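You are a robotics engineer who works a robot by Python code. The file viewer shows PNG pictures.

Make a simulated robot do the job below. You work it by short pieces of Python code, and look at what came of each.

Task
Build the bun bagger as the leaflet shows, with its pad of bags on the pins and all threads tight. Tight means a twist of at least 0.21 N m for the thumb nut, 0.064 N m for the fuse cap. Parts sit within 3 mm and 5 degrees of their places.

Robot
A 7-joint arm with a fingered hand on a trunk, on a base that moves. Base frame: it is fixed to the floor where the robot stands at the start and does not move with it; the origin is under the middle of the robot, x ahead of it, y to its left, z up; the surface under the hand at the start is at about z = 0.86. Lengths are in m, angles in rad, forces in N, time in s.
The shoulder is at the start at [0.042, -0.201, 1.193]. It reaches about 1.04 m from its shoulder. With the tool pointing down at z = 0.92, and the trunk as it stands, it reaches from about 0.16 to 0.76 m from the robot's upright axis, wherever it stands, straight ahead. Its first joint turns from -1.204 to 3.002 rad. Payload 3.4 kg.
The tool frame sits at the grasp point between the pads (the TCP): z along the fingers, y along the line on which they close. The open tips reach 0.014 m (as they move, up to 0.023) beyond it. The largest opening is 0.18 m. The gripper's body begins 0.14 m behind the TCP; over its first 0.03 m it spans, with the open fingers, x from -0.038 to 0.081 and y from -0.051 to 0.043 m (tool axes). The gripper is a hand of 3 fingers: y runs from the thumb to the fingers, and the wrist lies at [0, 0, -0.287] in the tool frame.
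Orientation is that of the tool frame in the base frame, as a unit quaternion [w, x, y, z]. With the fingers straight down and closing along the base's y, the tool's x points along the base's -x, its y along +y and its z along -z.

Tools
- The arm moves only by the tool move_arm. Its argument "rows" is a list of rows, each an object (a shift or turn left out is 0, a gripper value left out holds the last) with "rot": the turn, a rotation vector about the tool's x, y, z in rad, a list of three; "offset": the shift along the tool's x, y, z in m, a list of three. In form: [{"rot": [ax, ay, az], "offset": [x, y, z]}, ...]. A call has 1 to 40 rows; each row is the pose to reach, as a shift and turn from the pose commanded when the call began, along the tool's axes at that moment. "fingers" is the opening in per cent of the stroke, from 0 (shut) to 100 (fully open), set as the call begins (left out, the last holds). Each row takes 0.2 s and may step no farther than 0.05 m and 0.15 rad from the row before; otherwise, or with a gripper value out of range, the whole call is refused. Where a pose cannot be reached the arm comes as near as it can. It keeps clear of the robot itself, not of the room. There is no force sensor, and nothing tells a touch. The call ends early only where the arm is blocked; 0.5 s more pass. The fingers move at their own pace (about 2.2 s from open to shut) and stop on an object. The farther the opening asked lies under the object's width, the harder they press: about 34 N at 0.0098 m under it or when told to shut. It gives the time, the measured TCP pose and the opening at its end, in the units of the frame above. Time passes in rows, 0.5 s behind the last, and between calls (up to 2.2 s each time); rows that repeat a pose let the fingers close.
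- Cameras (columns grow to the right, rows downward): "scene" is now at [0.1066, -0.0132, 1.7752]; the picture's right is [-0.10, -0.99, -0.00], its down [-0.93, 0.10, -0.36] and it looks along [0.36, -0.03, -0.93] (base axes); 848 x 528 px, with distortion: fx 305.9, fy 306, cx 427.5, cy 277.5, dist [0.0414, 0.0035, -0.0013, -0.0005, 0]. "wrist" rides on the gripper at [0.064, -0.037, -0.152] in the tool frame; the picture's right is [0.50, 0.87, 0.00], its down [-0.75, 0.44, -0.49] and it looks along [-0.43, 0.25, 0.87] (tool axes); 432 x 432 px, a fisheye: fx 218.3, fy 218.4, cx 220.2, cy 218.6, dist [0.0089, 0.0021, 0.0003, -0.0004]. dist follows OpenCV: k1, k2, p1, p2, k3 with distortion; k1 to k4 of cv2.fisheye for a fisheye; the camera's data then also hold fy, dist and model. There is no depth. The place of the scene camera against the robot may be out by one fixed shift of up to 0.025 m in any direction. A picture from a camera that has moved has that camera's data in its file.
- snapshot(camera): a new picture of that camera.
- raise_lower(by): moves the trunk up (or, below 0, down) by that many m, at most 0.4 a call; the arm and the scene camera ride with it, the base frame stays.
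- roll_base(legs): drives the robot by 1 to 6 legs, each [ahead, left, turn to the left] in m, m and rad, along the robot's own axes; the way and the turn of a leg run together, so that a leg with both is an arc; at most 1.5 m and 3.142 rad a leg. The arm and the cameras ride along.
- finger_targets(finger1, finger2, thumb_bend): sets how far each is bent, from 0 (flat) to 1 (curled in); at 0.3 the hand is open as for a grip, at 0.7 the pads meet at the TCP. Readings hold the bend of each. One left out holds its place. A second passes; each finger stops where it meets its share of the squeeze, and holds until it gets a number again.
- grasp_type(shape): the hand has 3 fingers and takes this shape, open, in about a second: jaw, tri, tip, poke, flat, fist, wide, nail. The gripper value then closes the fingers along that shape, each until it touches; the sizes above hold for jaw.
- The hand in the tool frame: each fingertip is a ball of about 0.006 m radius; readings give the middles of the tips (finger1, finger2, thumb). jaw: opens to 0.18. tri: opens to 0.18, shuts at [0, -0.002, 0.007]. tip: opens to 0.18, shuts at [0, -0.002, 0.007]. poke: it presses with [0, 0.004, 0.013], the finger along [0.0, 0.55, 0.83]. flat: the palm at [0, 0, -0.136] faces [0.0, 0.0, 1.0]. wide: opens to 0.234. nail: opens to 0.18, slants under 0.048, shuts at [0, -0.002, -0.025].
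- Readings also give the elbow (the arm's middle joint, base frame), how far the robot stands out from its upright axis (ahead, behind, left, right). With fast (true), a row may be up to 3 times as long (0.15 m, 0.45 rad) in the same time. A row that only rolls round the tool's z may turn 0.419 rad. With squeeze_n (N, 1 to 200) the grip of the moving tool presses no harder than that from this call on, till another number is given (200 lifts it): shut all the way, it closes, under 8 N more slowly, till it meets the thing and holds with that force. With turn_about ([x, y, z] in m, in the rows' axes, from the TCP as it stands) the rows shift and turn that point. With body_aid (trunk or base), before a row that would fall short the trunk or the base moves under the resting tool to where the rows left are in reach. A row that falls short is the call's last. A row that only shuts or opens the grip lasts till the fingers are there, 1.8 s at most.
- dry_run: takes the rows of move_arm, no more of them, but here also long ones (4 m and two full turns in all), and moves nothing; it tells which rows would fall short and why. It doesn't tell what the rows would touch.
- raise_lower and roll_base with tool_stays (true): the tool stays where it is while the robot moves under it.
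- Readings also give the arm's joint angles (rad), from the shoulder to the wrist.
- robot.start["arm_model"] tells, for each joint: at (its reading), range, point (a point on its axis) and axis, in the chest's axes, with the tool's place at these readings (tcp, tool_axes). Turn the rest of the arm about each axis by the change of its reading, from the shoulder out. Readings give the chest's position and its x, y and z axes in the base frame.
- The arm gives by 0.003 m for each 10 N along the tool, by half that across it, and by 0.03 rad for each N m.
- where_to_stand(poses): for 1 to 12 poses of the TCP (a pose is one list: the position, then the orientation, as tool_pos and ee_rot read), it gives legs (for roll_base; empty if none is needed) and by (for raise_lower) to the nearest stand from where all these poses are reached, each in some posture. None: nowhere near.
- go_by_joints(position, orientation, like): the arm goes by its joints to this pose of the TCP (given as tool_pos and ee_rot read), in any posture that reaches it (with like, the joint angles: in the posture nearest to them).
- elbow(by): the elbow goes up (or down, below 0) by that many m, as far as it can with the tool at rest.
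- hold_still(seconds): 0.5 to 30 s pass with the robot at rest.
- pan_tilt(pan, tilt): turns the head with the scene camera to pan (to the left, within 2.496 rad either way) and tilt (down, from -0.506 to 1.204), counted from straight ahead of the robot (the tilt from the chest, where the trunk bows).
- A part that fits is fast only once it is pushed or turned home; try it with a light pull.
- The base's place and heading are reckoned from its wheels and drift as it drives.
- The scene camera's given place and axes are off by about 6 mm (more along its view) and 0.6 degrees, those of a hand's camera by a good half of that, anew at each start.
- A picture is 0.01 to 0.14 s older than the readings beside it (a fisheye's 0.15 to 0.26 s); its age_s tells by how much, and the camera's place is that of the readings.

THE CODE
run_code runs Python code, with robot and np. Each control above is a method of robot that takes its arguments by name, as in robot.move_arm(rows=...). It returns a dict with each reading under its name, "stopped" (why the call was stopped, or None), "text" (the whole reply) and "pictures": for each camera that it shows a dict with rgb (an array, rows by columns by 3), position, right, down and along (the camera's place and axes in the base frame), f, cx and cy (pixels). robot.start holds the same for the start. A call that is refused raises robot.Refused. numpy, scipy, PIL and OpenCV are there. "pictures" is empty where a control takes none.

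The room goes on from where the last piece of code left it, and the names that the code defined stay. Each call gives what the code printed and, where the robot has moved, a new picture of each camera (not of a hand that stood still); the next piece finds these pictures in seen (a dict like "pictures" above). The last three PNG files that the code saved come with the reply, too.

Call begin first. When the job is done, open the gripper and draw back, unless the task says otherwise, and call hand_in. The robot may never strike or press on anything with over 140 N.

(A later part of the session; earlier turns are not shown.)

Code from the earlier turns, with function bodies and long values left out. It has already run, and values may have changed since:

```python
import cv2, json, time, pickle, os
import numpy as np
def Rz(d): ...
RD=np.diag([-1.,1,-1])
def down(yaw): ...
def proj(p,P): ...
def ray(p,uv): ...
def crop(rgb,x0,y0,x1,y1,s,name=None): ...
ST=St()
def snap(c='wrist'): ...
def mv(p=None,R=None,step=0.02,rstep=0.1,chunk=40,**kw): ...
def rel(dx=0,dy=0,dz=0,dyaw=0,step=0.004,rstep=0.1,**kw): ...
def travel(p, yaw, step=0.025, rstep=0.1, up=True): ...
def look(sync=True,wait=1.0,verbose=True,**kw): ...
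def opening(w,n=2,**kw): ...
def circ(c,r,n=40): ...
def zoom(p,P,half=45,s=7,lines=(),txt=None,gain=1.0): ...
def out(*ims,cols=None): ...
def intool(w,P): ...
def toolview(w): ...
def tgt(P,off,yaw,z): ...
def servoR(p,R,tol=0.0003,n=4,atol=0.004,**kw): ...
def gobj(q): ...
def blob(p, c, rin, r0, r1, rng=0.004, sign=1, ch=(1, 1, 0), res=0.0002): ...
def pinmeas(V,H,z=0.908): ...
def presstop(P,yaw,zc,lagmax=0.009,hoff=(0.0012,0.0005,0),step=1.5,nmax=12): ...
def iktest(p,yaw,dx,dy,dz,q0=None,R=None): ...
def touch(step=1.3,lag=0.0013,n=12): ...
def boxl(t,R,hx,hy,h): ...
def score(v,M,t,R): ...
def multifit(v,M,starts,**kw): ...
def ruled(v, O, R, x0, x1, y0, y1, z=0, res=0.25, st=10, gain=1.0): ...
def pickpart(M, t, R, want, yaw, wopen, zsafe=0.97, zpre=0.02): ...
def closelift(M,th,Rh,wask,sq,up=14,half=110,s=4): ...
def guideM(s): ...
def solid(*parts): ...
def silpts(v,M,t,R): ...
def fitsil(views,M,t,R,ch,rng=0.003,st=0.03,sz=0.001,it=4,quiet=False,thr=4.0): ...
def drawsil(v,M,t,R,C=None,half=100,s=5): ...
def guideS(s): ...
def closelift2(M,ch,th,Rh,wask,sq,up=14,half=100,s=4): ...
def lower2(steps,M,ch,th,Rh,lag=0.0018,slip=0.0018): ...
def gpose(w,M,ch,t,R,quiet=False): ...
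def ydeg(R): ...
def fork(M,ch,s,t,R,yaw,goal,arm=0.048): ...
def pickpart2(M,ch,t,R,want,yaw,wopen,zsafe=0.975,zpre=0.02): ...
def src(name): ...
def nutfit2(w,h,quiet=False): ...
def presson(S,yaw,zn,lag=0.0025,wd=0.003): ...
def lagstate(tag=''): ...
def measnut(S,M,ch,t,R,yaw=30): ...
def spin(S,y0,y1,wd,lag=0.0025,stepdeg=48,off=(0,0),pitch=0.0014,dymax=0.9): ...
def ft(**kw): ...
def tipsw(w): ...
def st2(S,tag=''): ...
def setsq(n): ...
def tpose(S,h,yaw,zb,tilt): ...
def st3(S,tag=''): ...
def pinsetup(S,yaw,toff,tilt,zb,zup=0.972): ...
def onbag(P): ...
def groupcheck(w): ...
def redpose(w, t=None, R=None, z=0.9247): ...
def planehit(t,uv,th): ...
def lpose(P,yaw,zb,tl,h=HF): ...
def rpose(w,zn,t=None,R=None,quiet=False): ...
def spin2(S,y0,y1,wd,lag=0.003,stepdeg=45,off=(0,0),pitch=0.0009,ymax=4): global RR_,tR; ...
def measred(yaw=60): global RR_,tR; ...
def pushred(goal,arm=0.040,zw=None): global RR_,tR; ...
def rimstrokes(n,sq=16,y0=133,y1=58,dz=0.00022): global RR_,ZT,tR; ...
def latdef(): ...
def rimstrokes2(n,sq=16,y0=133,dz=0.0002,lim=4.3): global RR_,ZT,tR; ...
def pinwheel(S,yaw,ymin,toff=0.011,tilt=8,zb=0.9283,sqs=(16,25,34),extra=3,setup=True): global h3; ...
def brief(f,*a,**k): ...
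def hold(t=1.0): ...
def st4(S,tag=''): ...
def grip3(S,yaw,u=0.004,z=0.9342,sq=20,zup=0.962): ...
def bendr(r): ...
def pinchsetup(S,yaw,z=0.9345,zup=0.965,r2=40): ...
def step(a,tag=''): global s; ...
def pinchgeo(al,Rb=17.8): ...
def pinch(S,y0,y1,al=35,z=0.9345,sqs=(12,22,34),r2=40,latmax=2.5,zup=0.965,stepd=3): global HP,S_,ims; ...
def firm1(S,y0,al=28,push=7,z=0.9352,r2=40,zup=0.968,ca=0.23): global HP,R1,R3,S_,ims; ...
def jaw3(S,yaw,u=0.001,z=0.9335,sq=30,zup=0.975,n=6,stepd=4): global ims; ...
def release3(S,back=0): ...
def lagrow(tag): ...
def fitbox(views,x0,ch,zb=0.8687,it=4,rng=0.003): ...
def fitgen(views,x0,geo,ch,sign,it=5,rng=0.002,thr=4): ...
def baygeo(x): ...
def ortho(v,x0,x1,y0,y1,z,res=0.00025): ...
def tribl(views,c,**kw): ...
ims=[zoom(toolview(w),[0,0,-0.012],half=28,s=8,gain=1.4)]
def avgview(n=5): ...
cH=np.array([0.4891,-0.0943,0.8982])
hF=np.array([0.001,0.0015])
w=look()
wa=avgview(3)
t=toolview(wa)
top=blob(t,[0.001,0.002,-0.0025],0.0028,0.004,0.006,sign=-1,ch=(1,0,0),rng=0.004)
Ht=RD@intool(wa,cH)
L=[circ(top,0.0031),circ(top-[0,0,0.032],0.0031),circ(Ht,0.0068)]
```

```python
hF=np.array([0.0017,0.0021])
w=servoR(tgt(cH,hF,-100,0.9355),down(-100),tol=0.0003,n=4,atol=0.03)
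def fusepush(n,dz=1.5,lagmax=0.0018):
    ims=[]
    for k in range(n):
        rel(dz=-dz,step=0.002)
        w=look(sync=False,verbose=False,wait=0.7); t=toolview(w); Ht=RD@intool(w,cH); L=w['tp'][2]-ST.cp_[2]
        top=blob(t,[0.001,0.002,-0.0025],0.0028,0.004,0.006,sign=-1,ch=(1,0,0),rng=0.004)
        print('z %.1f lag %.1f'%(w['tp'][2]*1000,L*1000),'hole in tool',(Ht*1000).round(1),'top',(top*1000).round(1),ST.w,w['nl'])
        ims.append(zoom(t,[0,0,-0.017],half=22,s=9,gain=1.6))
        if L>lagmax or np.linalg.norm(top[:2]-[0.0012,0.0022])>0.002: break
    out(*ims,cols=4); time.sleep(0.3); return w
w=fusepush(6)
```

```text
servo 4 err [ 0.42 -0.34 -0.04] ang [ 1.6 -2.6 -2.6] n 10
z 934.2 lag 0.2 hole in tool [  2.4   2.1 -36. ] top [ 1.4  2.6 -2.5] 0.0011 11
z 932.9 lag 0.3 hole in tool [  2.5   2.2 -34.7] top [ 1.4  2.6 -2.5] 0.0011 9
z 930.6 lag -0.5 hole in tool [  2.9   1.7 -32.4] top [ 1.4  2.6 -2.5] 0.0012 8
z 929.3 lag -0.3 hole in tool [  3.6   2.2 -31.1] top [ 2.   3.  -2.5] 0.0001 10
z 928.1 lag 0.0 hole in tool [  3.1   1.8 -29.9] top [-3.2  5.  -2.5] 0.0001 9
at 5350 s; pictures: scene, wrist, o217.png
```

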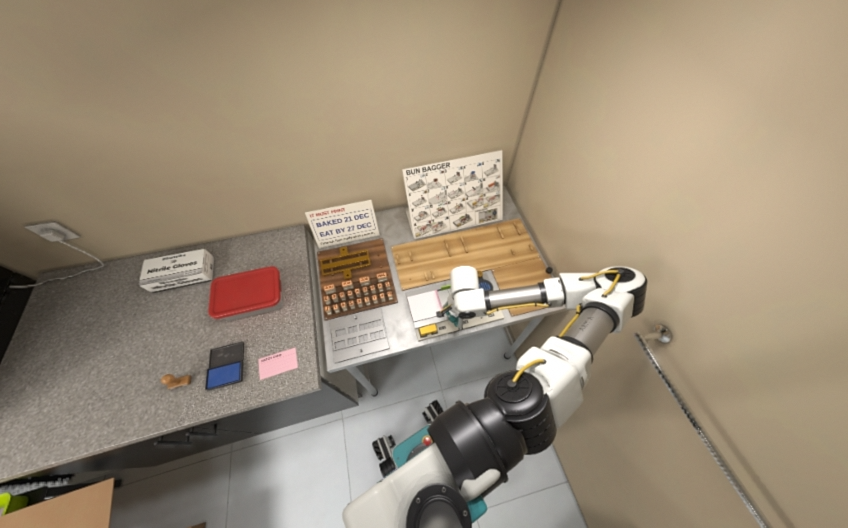

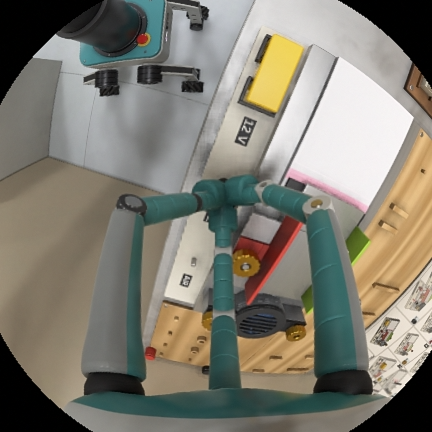

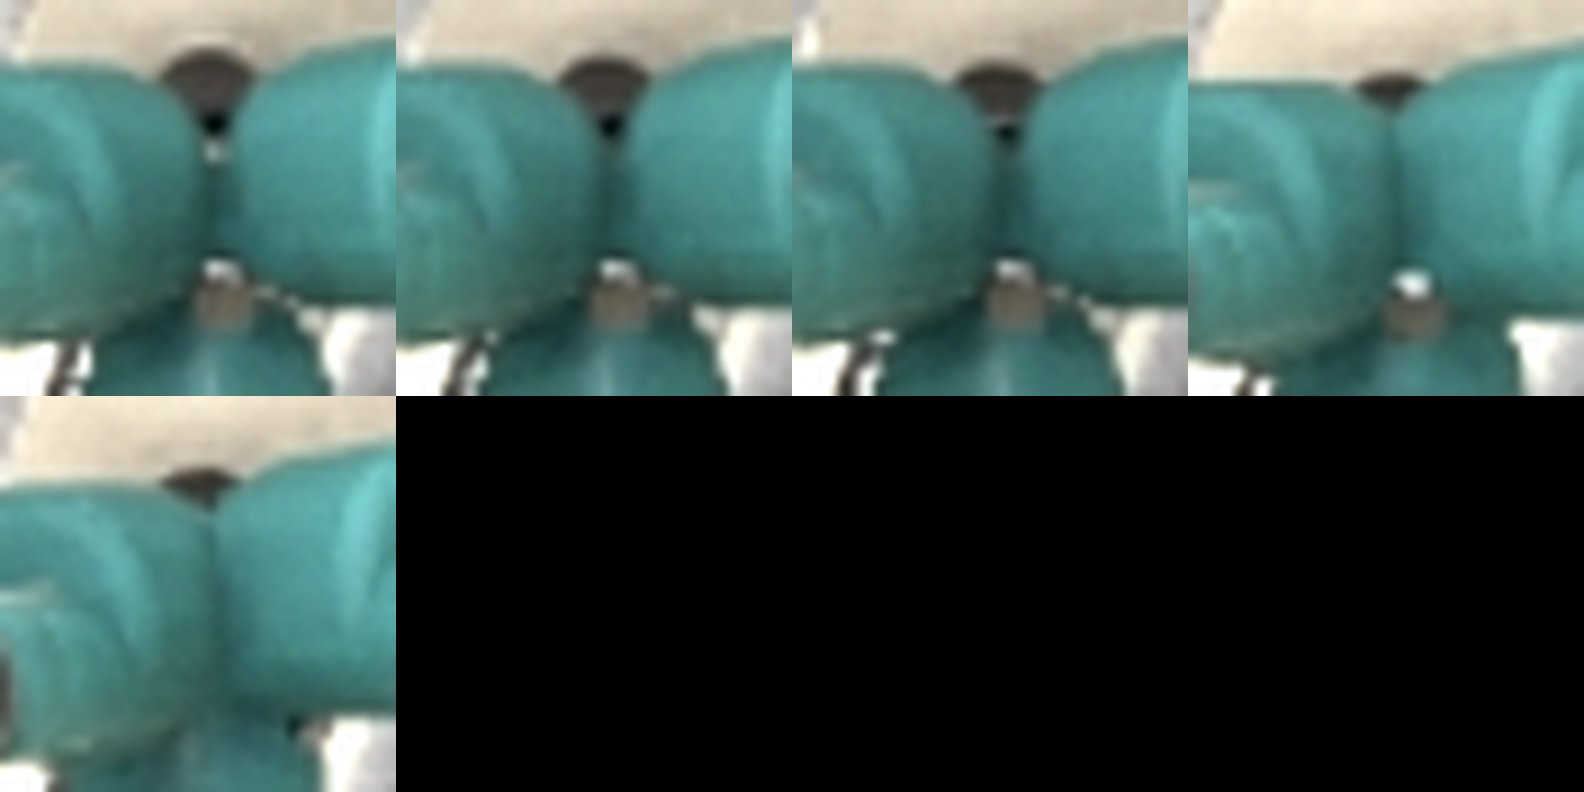

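```python
wa=avgview(3); t=toolview(wa); print(ST.w,(ST.tips*1000).round(1).tolist())
out(zoom(t,[0,0,-0.012],half=50,s=10,gain=1.5)); time.sleep(0.4)
```

```text
0.0001 [[4.3, 2.3, 6.2], [-5.1, 1.9, 6.2], [0.2, -1.1, 5.2]]
at 5351 s; pictures: scene, wrist, o218.png
```

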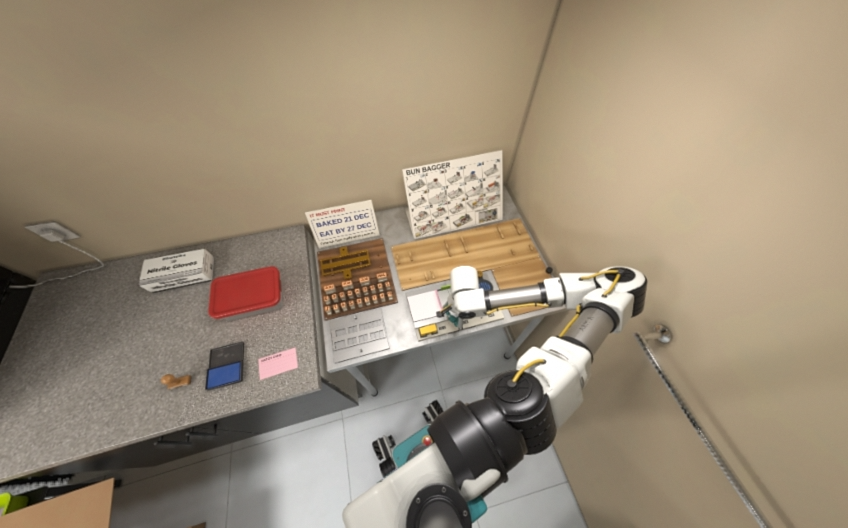

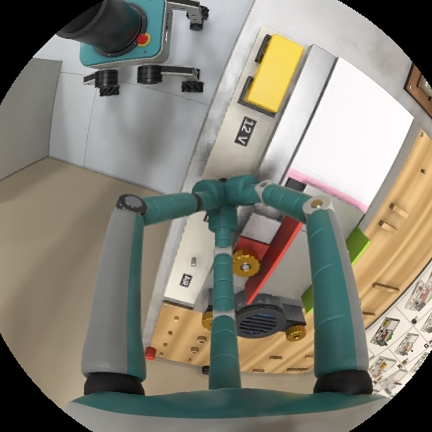

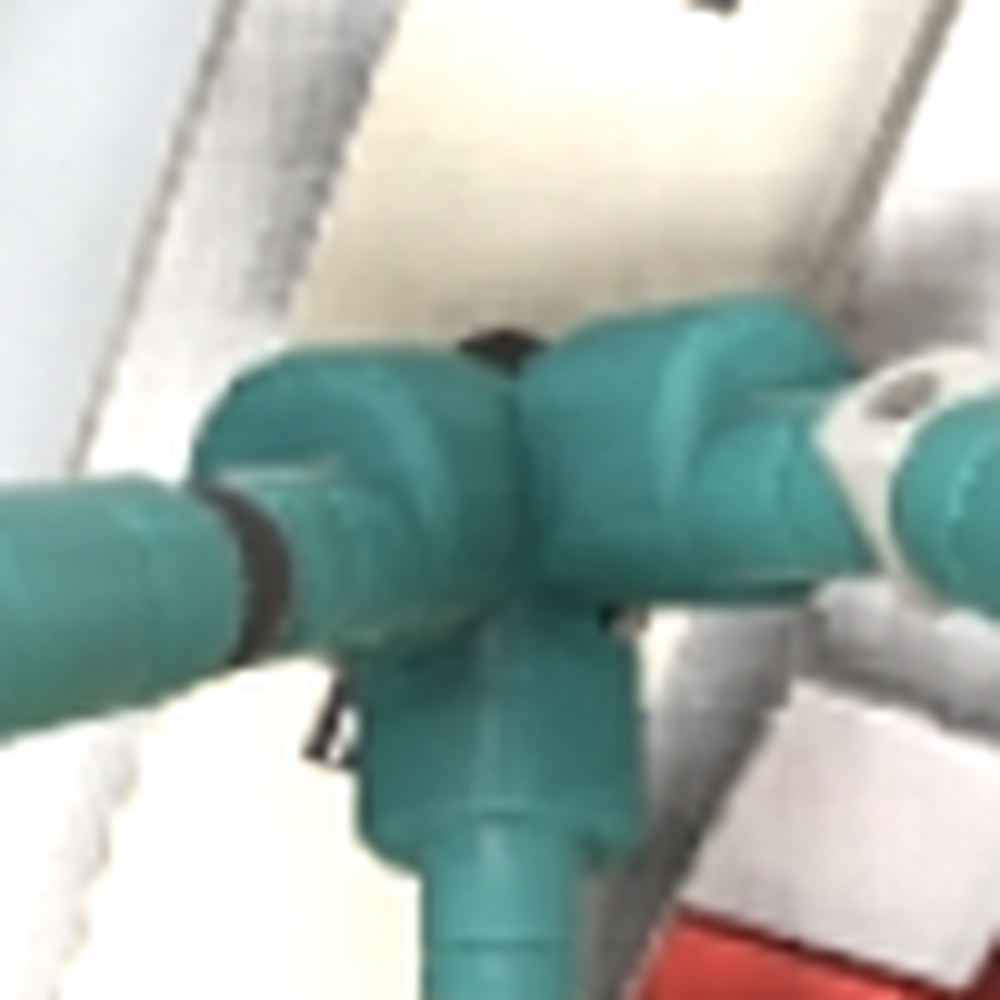

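```python
ims=[]
for k in range(3):
    rel(dx=-1.5,dy=0.25,step=0.001); w=look(sync=False,wait=0.6); ims.append(zoom(toolview(w),[0,0,-0.012],half=32,s=8,gain=1.4))
print(ST.w,(ST.tips*1000).round(1).tolist())
out(*ims,cols=3); time.sleep(0.4)
```

```text
vis [486.08 -90.65 927.78] yaw -99.83 tilt [-2.3 -1.7] n 8 | vis-cmd [ 0.67  1.02 -0.27] vis-cam [ 0.5 -0.6 -0.7] w 0.0001
vis [484.09 -89.9  928.33] yaw -99.85 tilt [-2.3 -2.9] n 8 | vis-cmd [0.18 1.52 0.29] vis-cam [ 1.1 -0.6 -0.8] w 0.0001
vis [483.1  -90.31 927.67] yaw -99.89 tilt [-0.6 -3.9] n 9 | vis-cmd [ 0.68  0.86 -0.38] vis-cam [ 1.6 -1.3 -0.5] w 0.0001
0.0001 [[4.3, 2.3, 6.2], [-5.1, 1.9, 6.2], [0.2, -1.1, 5.2]]
at 5355 s; pictures: scene, wrist, o219.png
```

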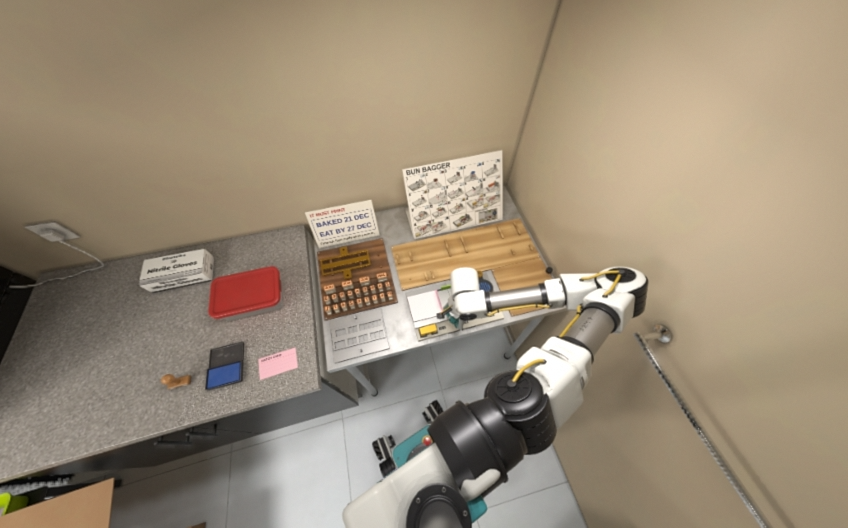

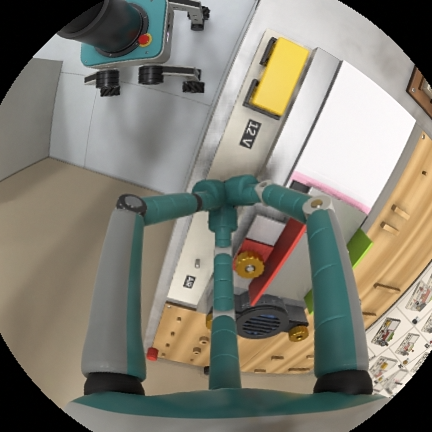

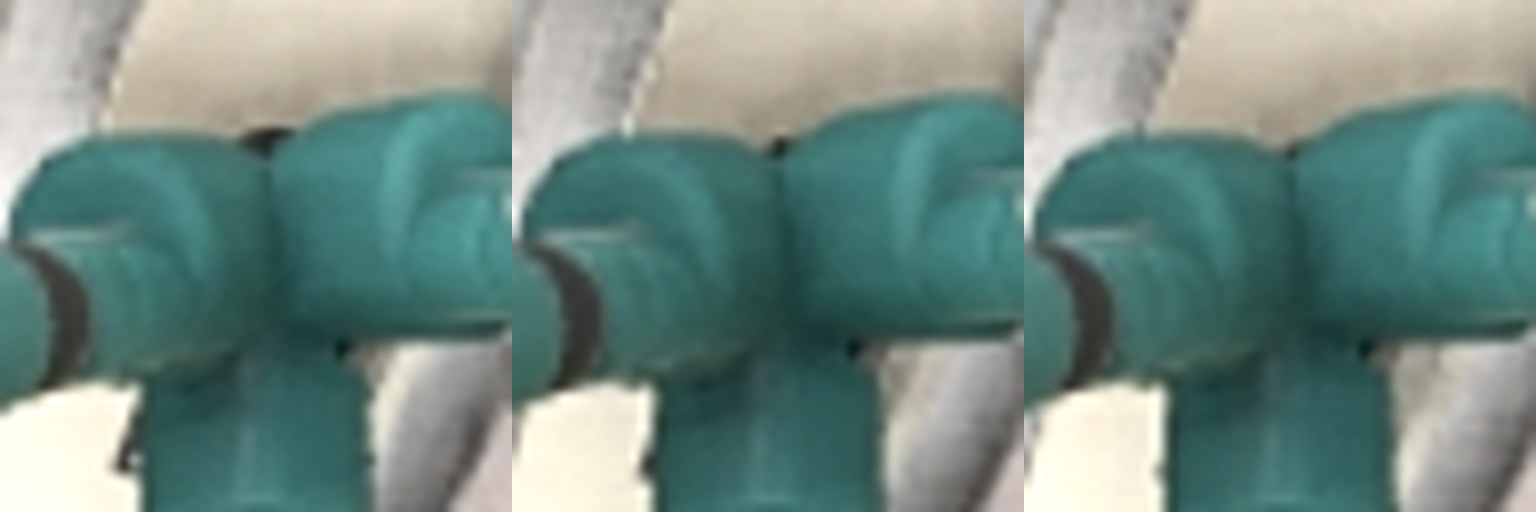

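```python
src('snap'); t=toolview(w)
u,v=np.round(proj(t,np.array([0,0,-0.012]))).astype(int); uv=np.array([u+12.2,v+12.0]); r=ray(t,uv)
for z in (-0.003,-0.007,0.003): print(z,((t['position']+r*(z-t['position'][2])/r[2])*1000).round(1))
ss=[np.asarray(robot.snapshot(camera='scene')['pictures']['scene']['rgb'],float) for k in range(6)]; sm=np.mean(ss,0)
out(crop(sm,425,285,485,345,14)); time.sleep(0.4)
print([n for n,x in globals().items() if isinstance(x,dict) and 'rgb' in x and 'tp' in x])
```

```text
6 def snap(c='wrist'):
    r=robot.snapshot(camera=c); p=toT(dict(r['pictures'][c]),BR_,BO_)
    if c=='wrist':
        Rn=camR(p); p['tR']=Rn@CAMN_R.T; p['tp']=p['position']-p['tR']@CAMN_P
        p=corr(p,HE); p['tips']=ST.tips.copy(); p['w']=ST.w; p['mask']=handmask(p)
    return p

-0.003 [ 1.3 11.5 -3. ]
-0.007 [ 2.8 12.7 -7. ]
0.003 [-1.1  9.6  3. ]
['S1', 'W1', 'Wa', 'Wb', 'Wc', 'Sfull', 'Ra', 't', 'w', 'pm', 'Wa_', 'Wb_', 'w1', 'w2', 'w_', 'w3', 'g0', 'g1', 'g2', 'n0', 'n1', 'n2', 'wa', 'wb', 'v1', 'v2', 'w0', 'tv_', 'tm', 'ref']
at 5355 s; pictures: o220.png
```

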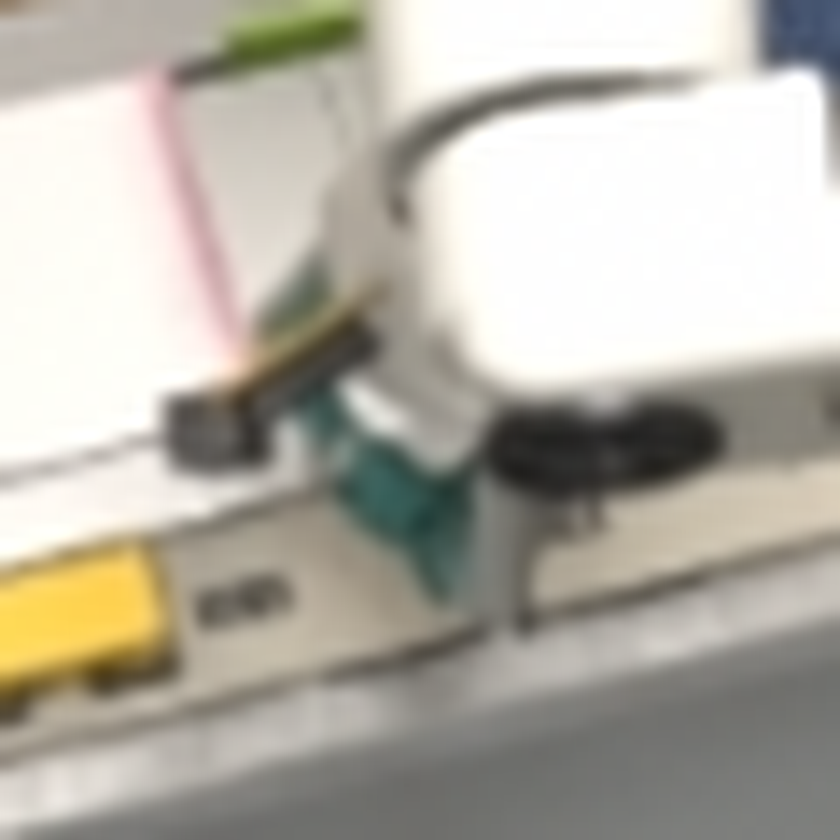

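```python
ims=[]
for k in range(3):
    w=look(sync=False,wait=0.3,verbose=False); Ht=RD@intool(w,cH); e=Ht[:2]-np.array([0.0013,0.011]); d=Rz(-100)@np.r_[e,0]*1000; print('hole in tool',(Ht*1000).round(1),d.round(1))
    n=np.linalg.norm(d); d=d*min(1,1.8/n)
    rel(dx=d[0],dy=d[1],step=0.001); w=look(sync=False,wait=0.6); ims.append(zoom(toolview(w),[0,0.006,-0.008],half=24,s=10,gain=1.4))
print(ST.w,(ST.tips*1000).round(1).tolist(),RD@intool(w,cH)*1000)
out(*ims,cols=3); time.sleep(0.4)
```

```text
hole in tool [  2.7   6.6 -29.5] [-4.6 -0.7  0. ]
vis [480.11 -90.34 927.45] yaw -99.82 tilt [-0.8 -3.1] n 7 | vis-cmd [-0.52  1.08 -0.59] vis-cam [0.4 0.  0.6] w 0.0001
hole in tool [  2.3   9.5 -29.3] [-1.7 -0.7  0. ]
vis [479.29 -90.7  927.53] yaw -99.89 tilt [-0.7 -2.8] n 7 | vis-cmd [ 0.31  1.42 -0.51] vis-cam [ 1.6 -0.6 -1. ] w 0.0001
hole in tool [  1.5  10.5 -29.9] [-0.5 -0.1  0. ]
vis [478.36 -91.26 928.21] yaw -99.78 tilt [-2.5 -2.1] n 7 | vis-cmd [-0.11  1.01  0.17] vis-cam [ 1.  -1.5 -1.4] w 0.0001
0.0001 [[4.3, 2.3, 6.2], [-5.1, 1.9, 6.2], [0.2, -1.1, 5.2]] [  1.095   11.1638 -29.9927]
at 5360 s; pictures: scene, wrist, o221.png
```

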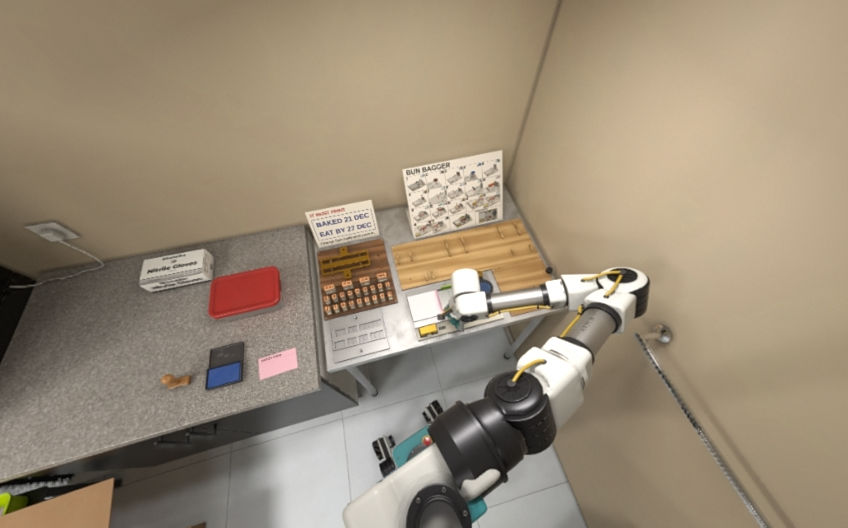

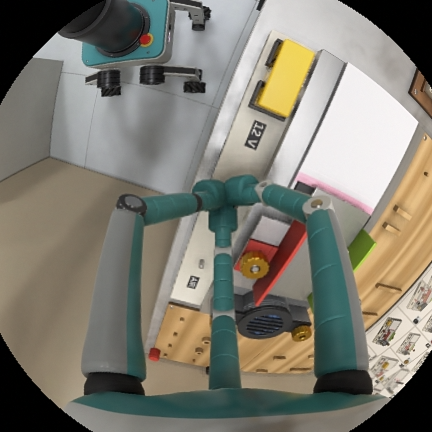

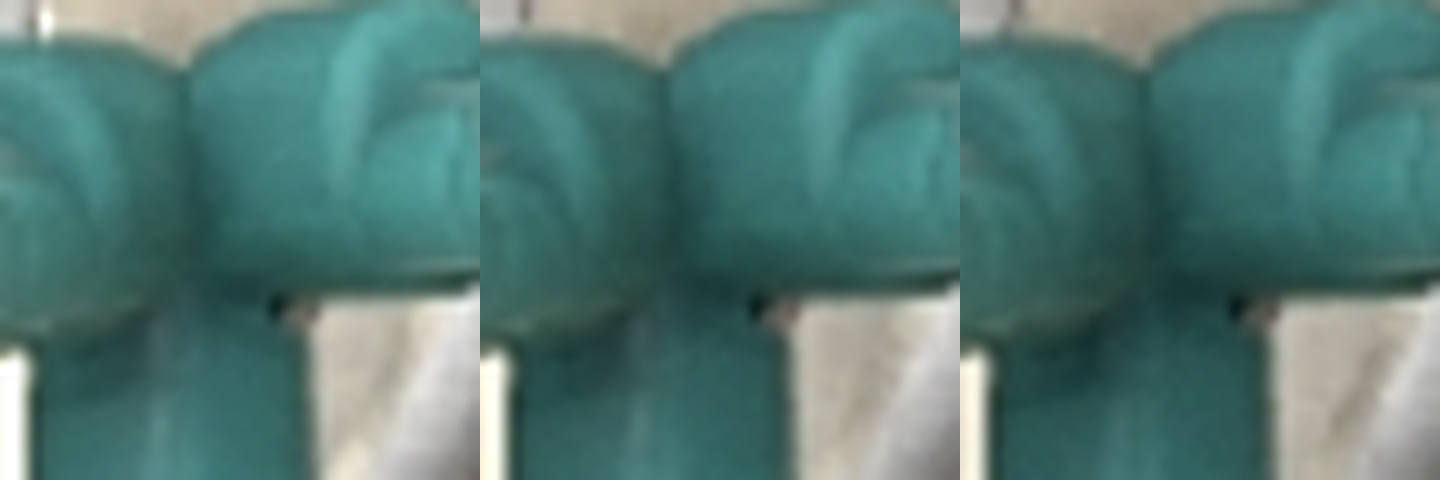

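```python
cand=[]
for n,x in list(globals().items()):
    xs=x if isinstance(x,(list,tuple)) else [x]
    for i,y in enumerate(xs):
        if isinstance(y,dict) and 'rgb' in y and 'tips' in y and np.abs(y['tips'][:,:2]).max()<0.0085 and np.asarray(y['rgb']).shape[0]==432: cand.append((n,i,y))
print([(n,i,round(y['w'],4),(y['tips'][:,:2]*1000).round(0).tolist()) for n,i,y in cand][:14])
wa=avgview(6)
out(*([crop(np.clip(np.asarray(y['rgb'])*1.4,0,255),200,175,256,231,7) for n,i,y in cand[:7]]+[crop(np.clip(wa['rgb']*1.4,0,255),200,175,256,231,7)]),cols=4); time.sleep(0.4)
```

```text
[('t', 0, 0.0001, [[4.0, 2.0], [-5.0, 2.0], [0.0, -1.0]]), ('w', 0, 0.0001, [[4.0, 2.0], [-5.0, 2.0], [0.0, -1.0]]), ('wa', 0, 0.0001, [[4.0, 2.0], [-5.0, 2.0], [0.0, -1.0]])]
at 5360 s; pictures: scene, wrist, o222.png
```

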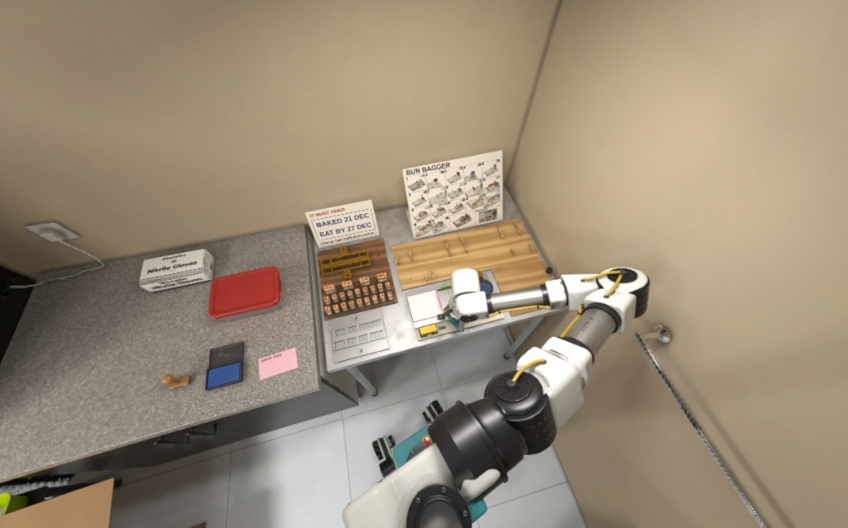

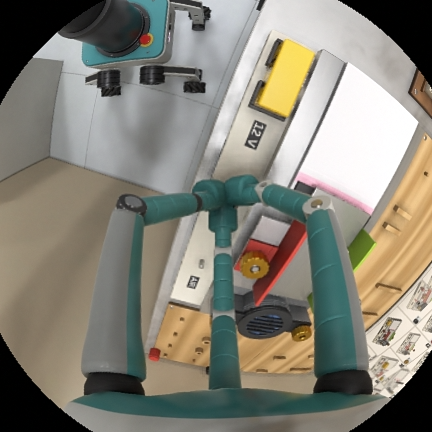

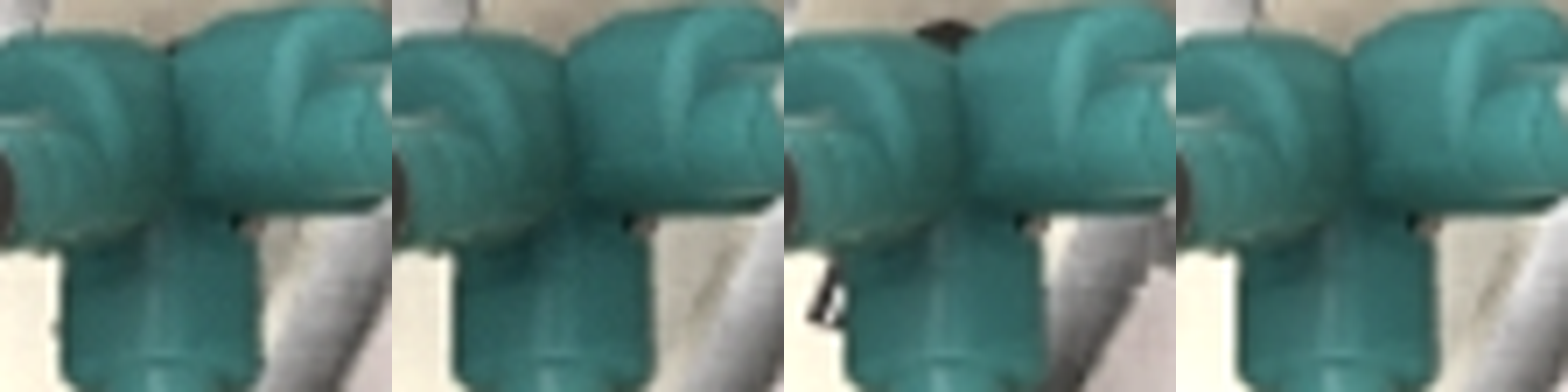

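```python
ims=[]
for k in range(6):
    w=look(sync=False,wait=0.2,verbose=False); Ht=RD@intool(w,cH); e=Ht[:2]-np.array([0.0013,0.0105]); d=Rz(-100)@np.r_[e,0]*1000; n=np.linalg.norm(d); d=d*min(0.6,0.6/n)
    rel(dx=d[0],dy=d[1],dz=-2,step=0.001); w=look(sync=False,wait=0.6,verbose=False); L=w['tp'][2]-ST.cp_[2]
    print('z %.1f lag %.1f'%(w['tp'][2]*1000,L*1000),(RD@intool(w,cH)*1000).round(1),(ST.tips*1000).round(1).tolist())
    ims.append(zoom(toolview(w),[0,0.01,-0.008],half=30,s=8,gain=1.4))
    if L>0.0015: break
out(*ims,cols=3); time.sleep(0.4)
```

```text
z 925.7 lag -0.3 [  1.   11.  -27.5] [[4.3, 2.3, 6.2], [-5.1, 1.9, 6.2], [0.2, -1.1, 5.2]]
z 924.7 lag 0.7 [  1.6  10.6 -26.5] [[4.3, 2.3, 6.2], [-5.1, 1.9, 6.2], [0.2, -1.1, 5.2]]
z 922.3 lag 0.3 [  2.   10.  -24.1] [[4.3, 2.3, 6.2], [-5.1, 1.9, 6.2], [0.2, -1.1, 5.2]]
z 919.7 lag -0.4 [  1.3  10.2 -21.5] [[4.3, 2.3, 6.2], [-5.1, 1.9, 6.2], [0.2, -1.1, 5.2]]
z 918.4 lag 0.3 [  1.3  11.  -20.2] [[4.3, 2.3, 6.2], [-5.1, 1.9, 6.2], [0.2, -1.1, 5.2]]
z 915.9 lag -0.2 [  1.   10.6 -17.7] [[4.3, 2.3, 6.2], [-5.1, 1.9, 6.2], [0.2, -1.1, 5.2]]
at 5372 s; pictures: scene, wrist, o223.png
```

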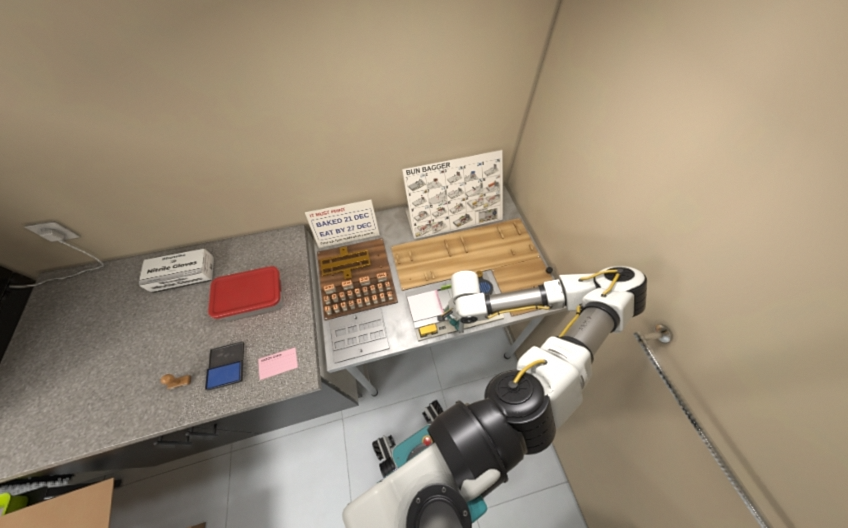

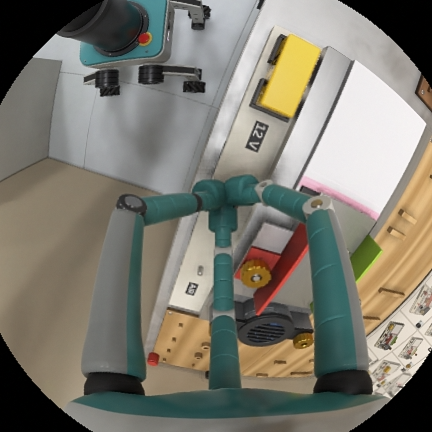

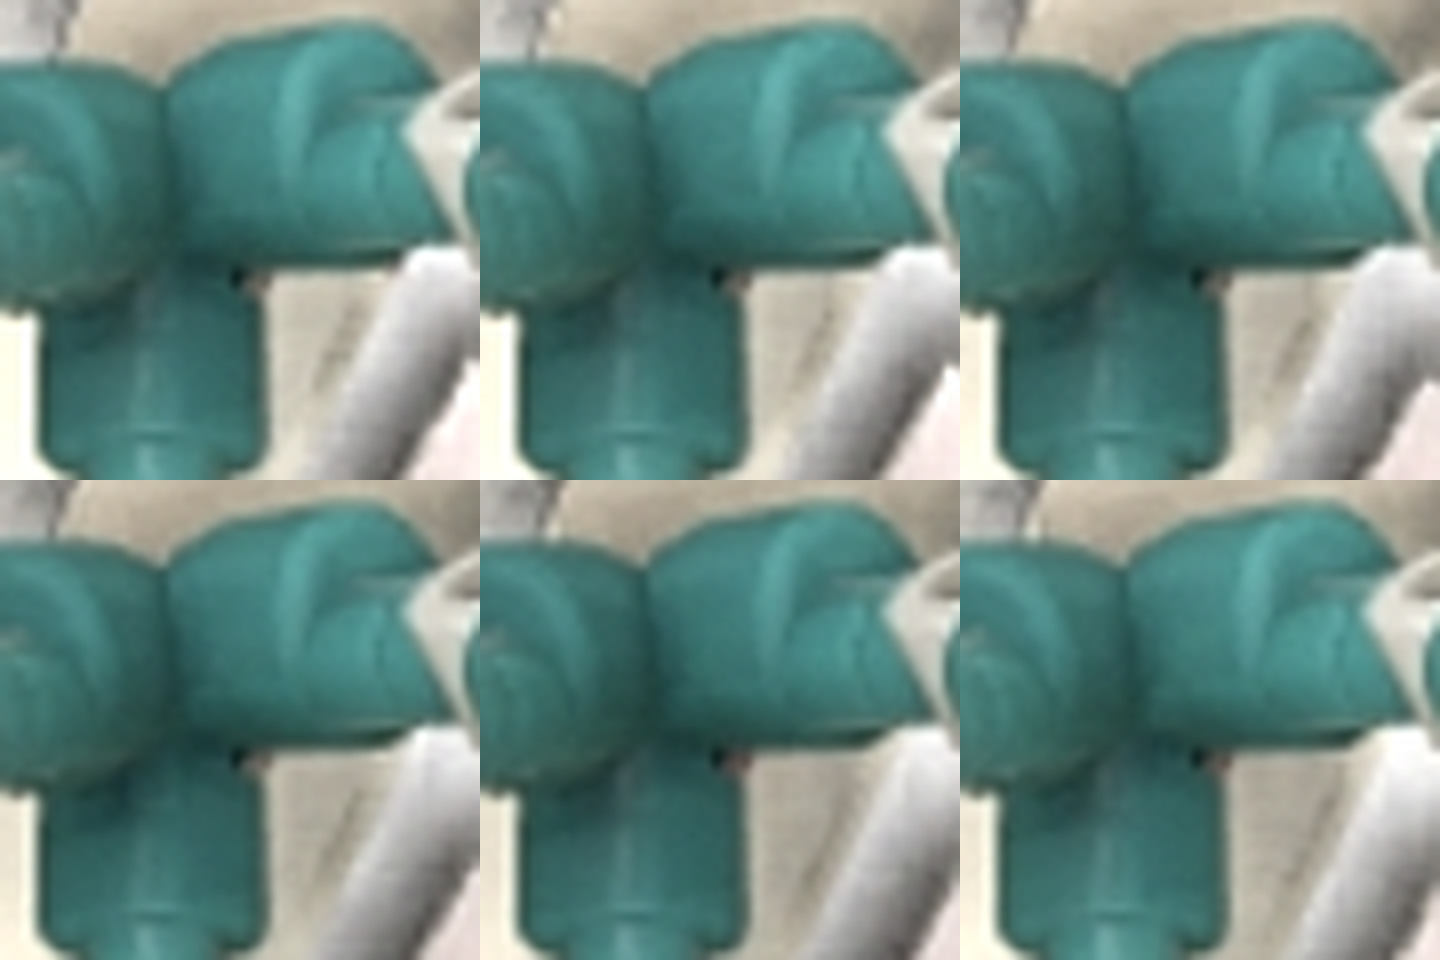

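```python
ims=[]
for wd in (0.01,0.022,0.04):
    opening(wd,n=1); w=look(sync=False,wait=0.8); ims.append(zoom(toolview(w),[0,0.008,-0.016],half=40,s=7,gain=1.4))
out(*ims,cols=3); time.sleep(0.4)
```

```text
vis [479.04 -91.69 915.9 ] yaw -99.88 tilt [-3.  -2.3] n 6 | vis-cmd [ 0.12  1.05 -0.14] vis-cam [ 0.9 -1.1 -0.2] w 0.0094
vis [479.04 -91.68 915.9 ] yaw -99.88 tilt [-3.  -2.3] n 6 | vis-cmd [ 0.11  1.05 -0.14] vis-cam [ 0.9 -1.1 -0.2] w 0.0209
vis [479.   -91.68 915.92] yaw -99.89 tilt [-3.  -2.3] n 6 | vis-cmd [ 0.08  1.06 -0.12] vis-cam [ 0.9 -1.1 -0.2] w 0.0389
at 5377 s; pictures: scene, wrist, o224.png
```

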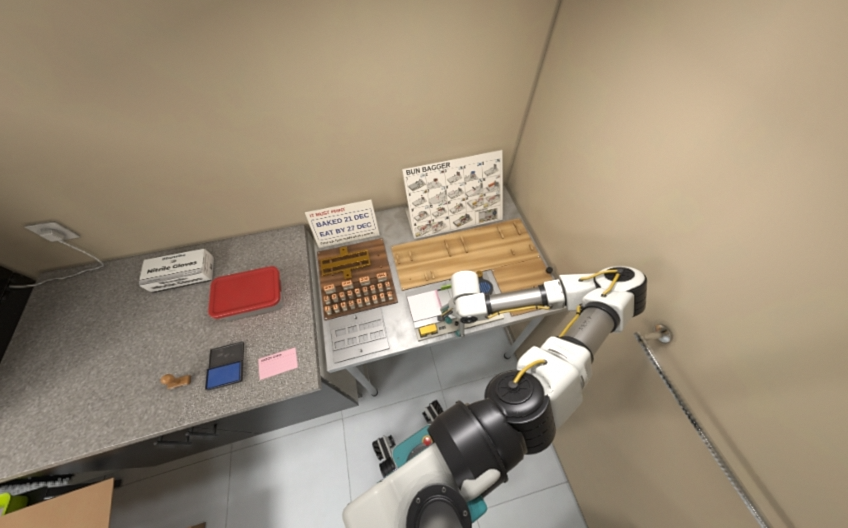

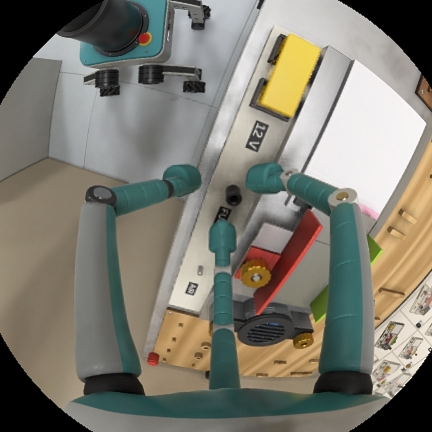

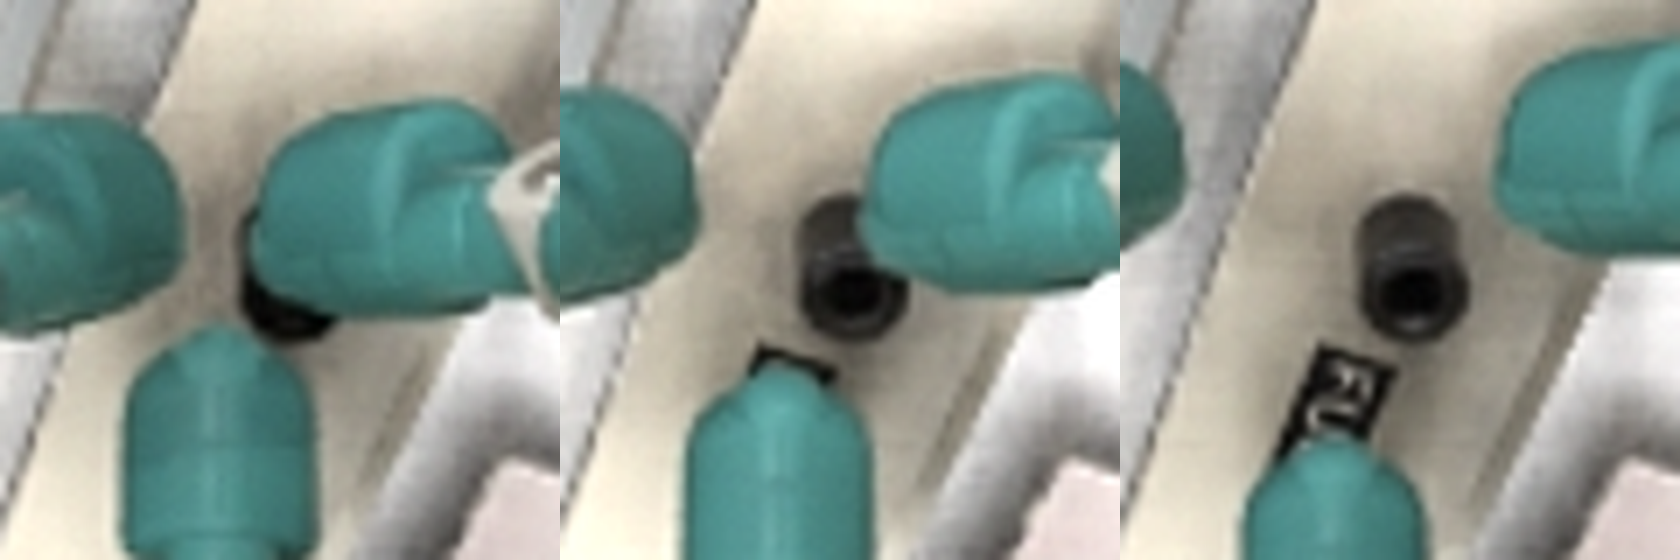

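```python
mv([0.482,-0.092,0.975],step=0.008); opening(0.12,n=2); wq=avgview(4)
im=np.asarray(wq['rgb']); out(cv2.resize(im,None,fx=3.5,fy=3.5,interpolation=cv2.INTER_CUBIC)); time.sleep(0.4)
ss=[np.asarray(robot.snapshot(camera='scene')['pictures']['scene']['rgb'],float) for k in range(4)]; sm=np.mean(ss,0)
out(crop(sm,300,200,600,480,5)); time.sleep(0.4)
```

```text
at 5381 s; pictures: scene, wrist, o225.png, o226.png
```

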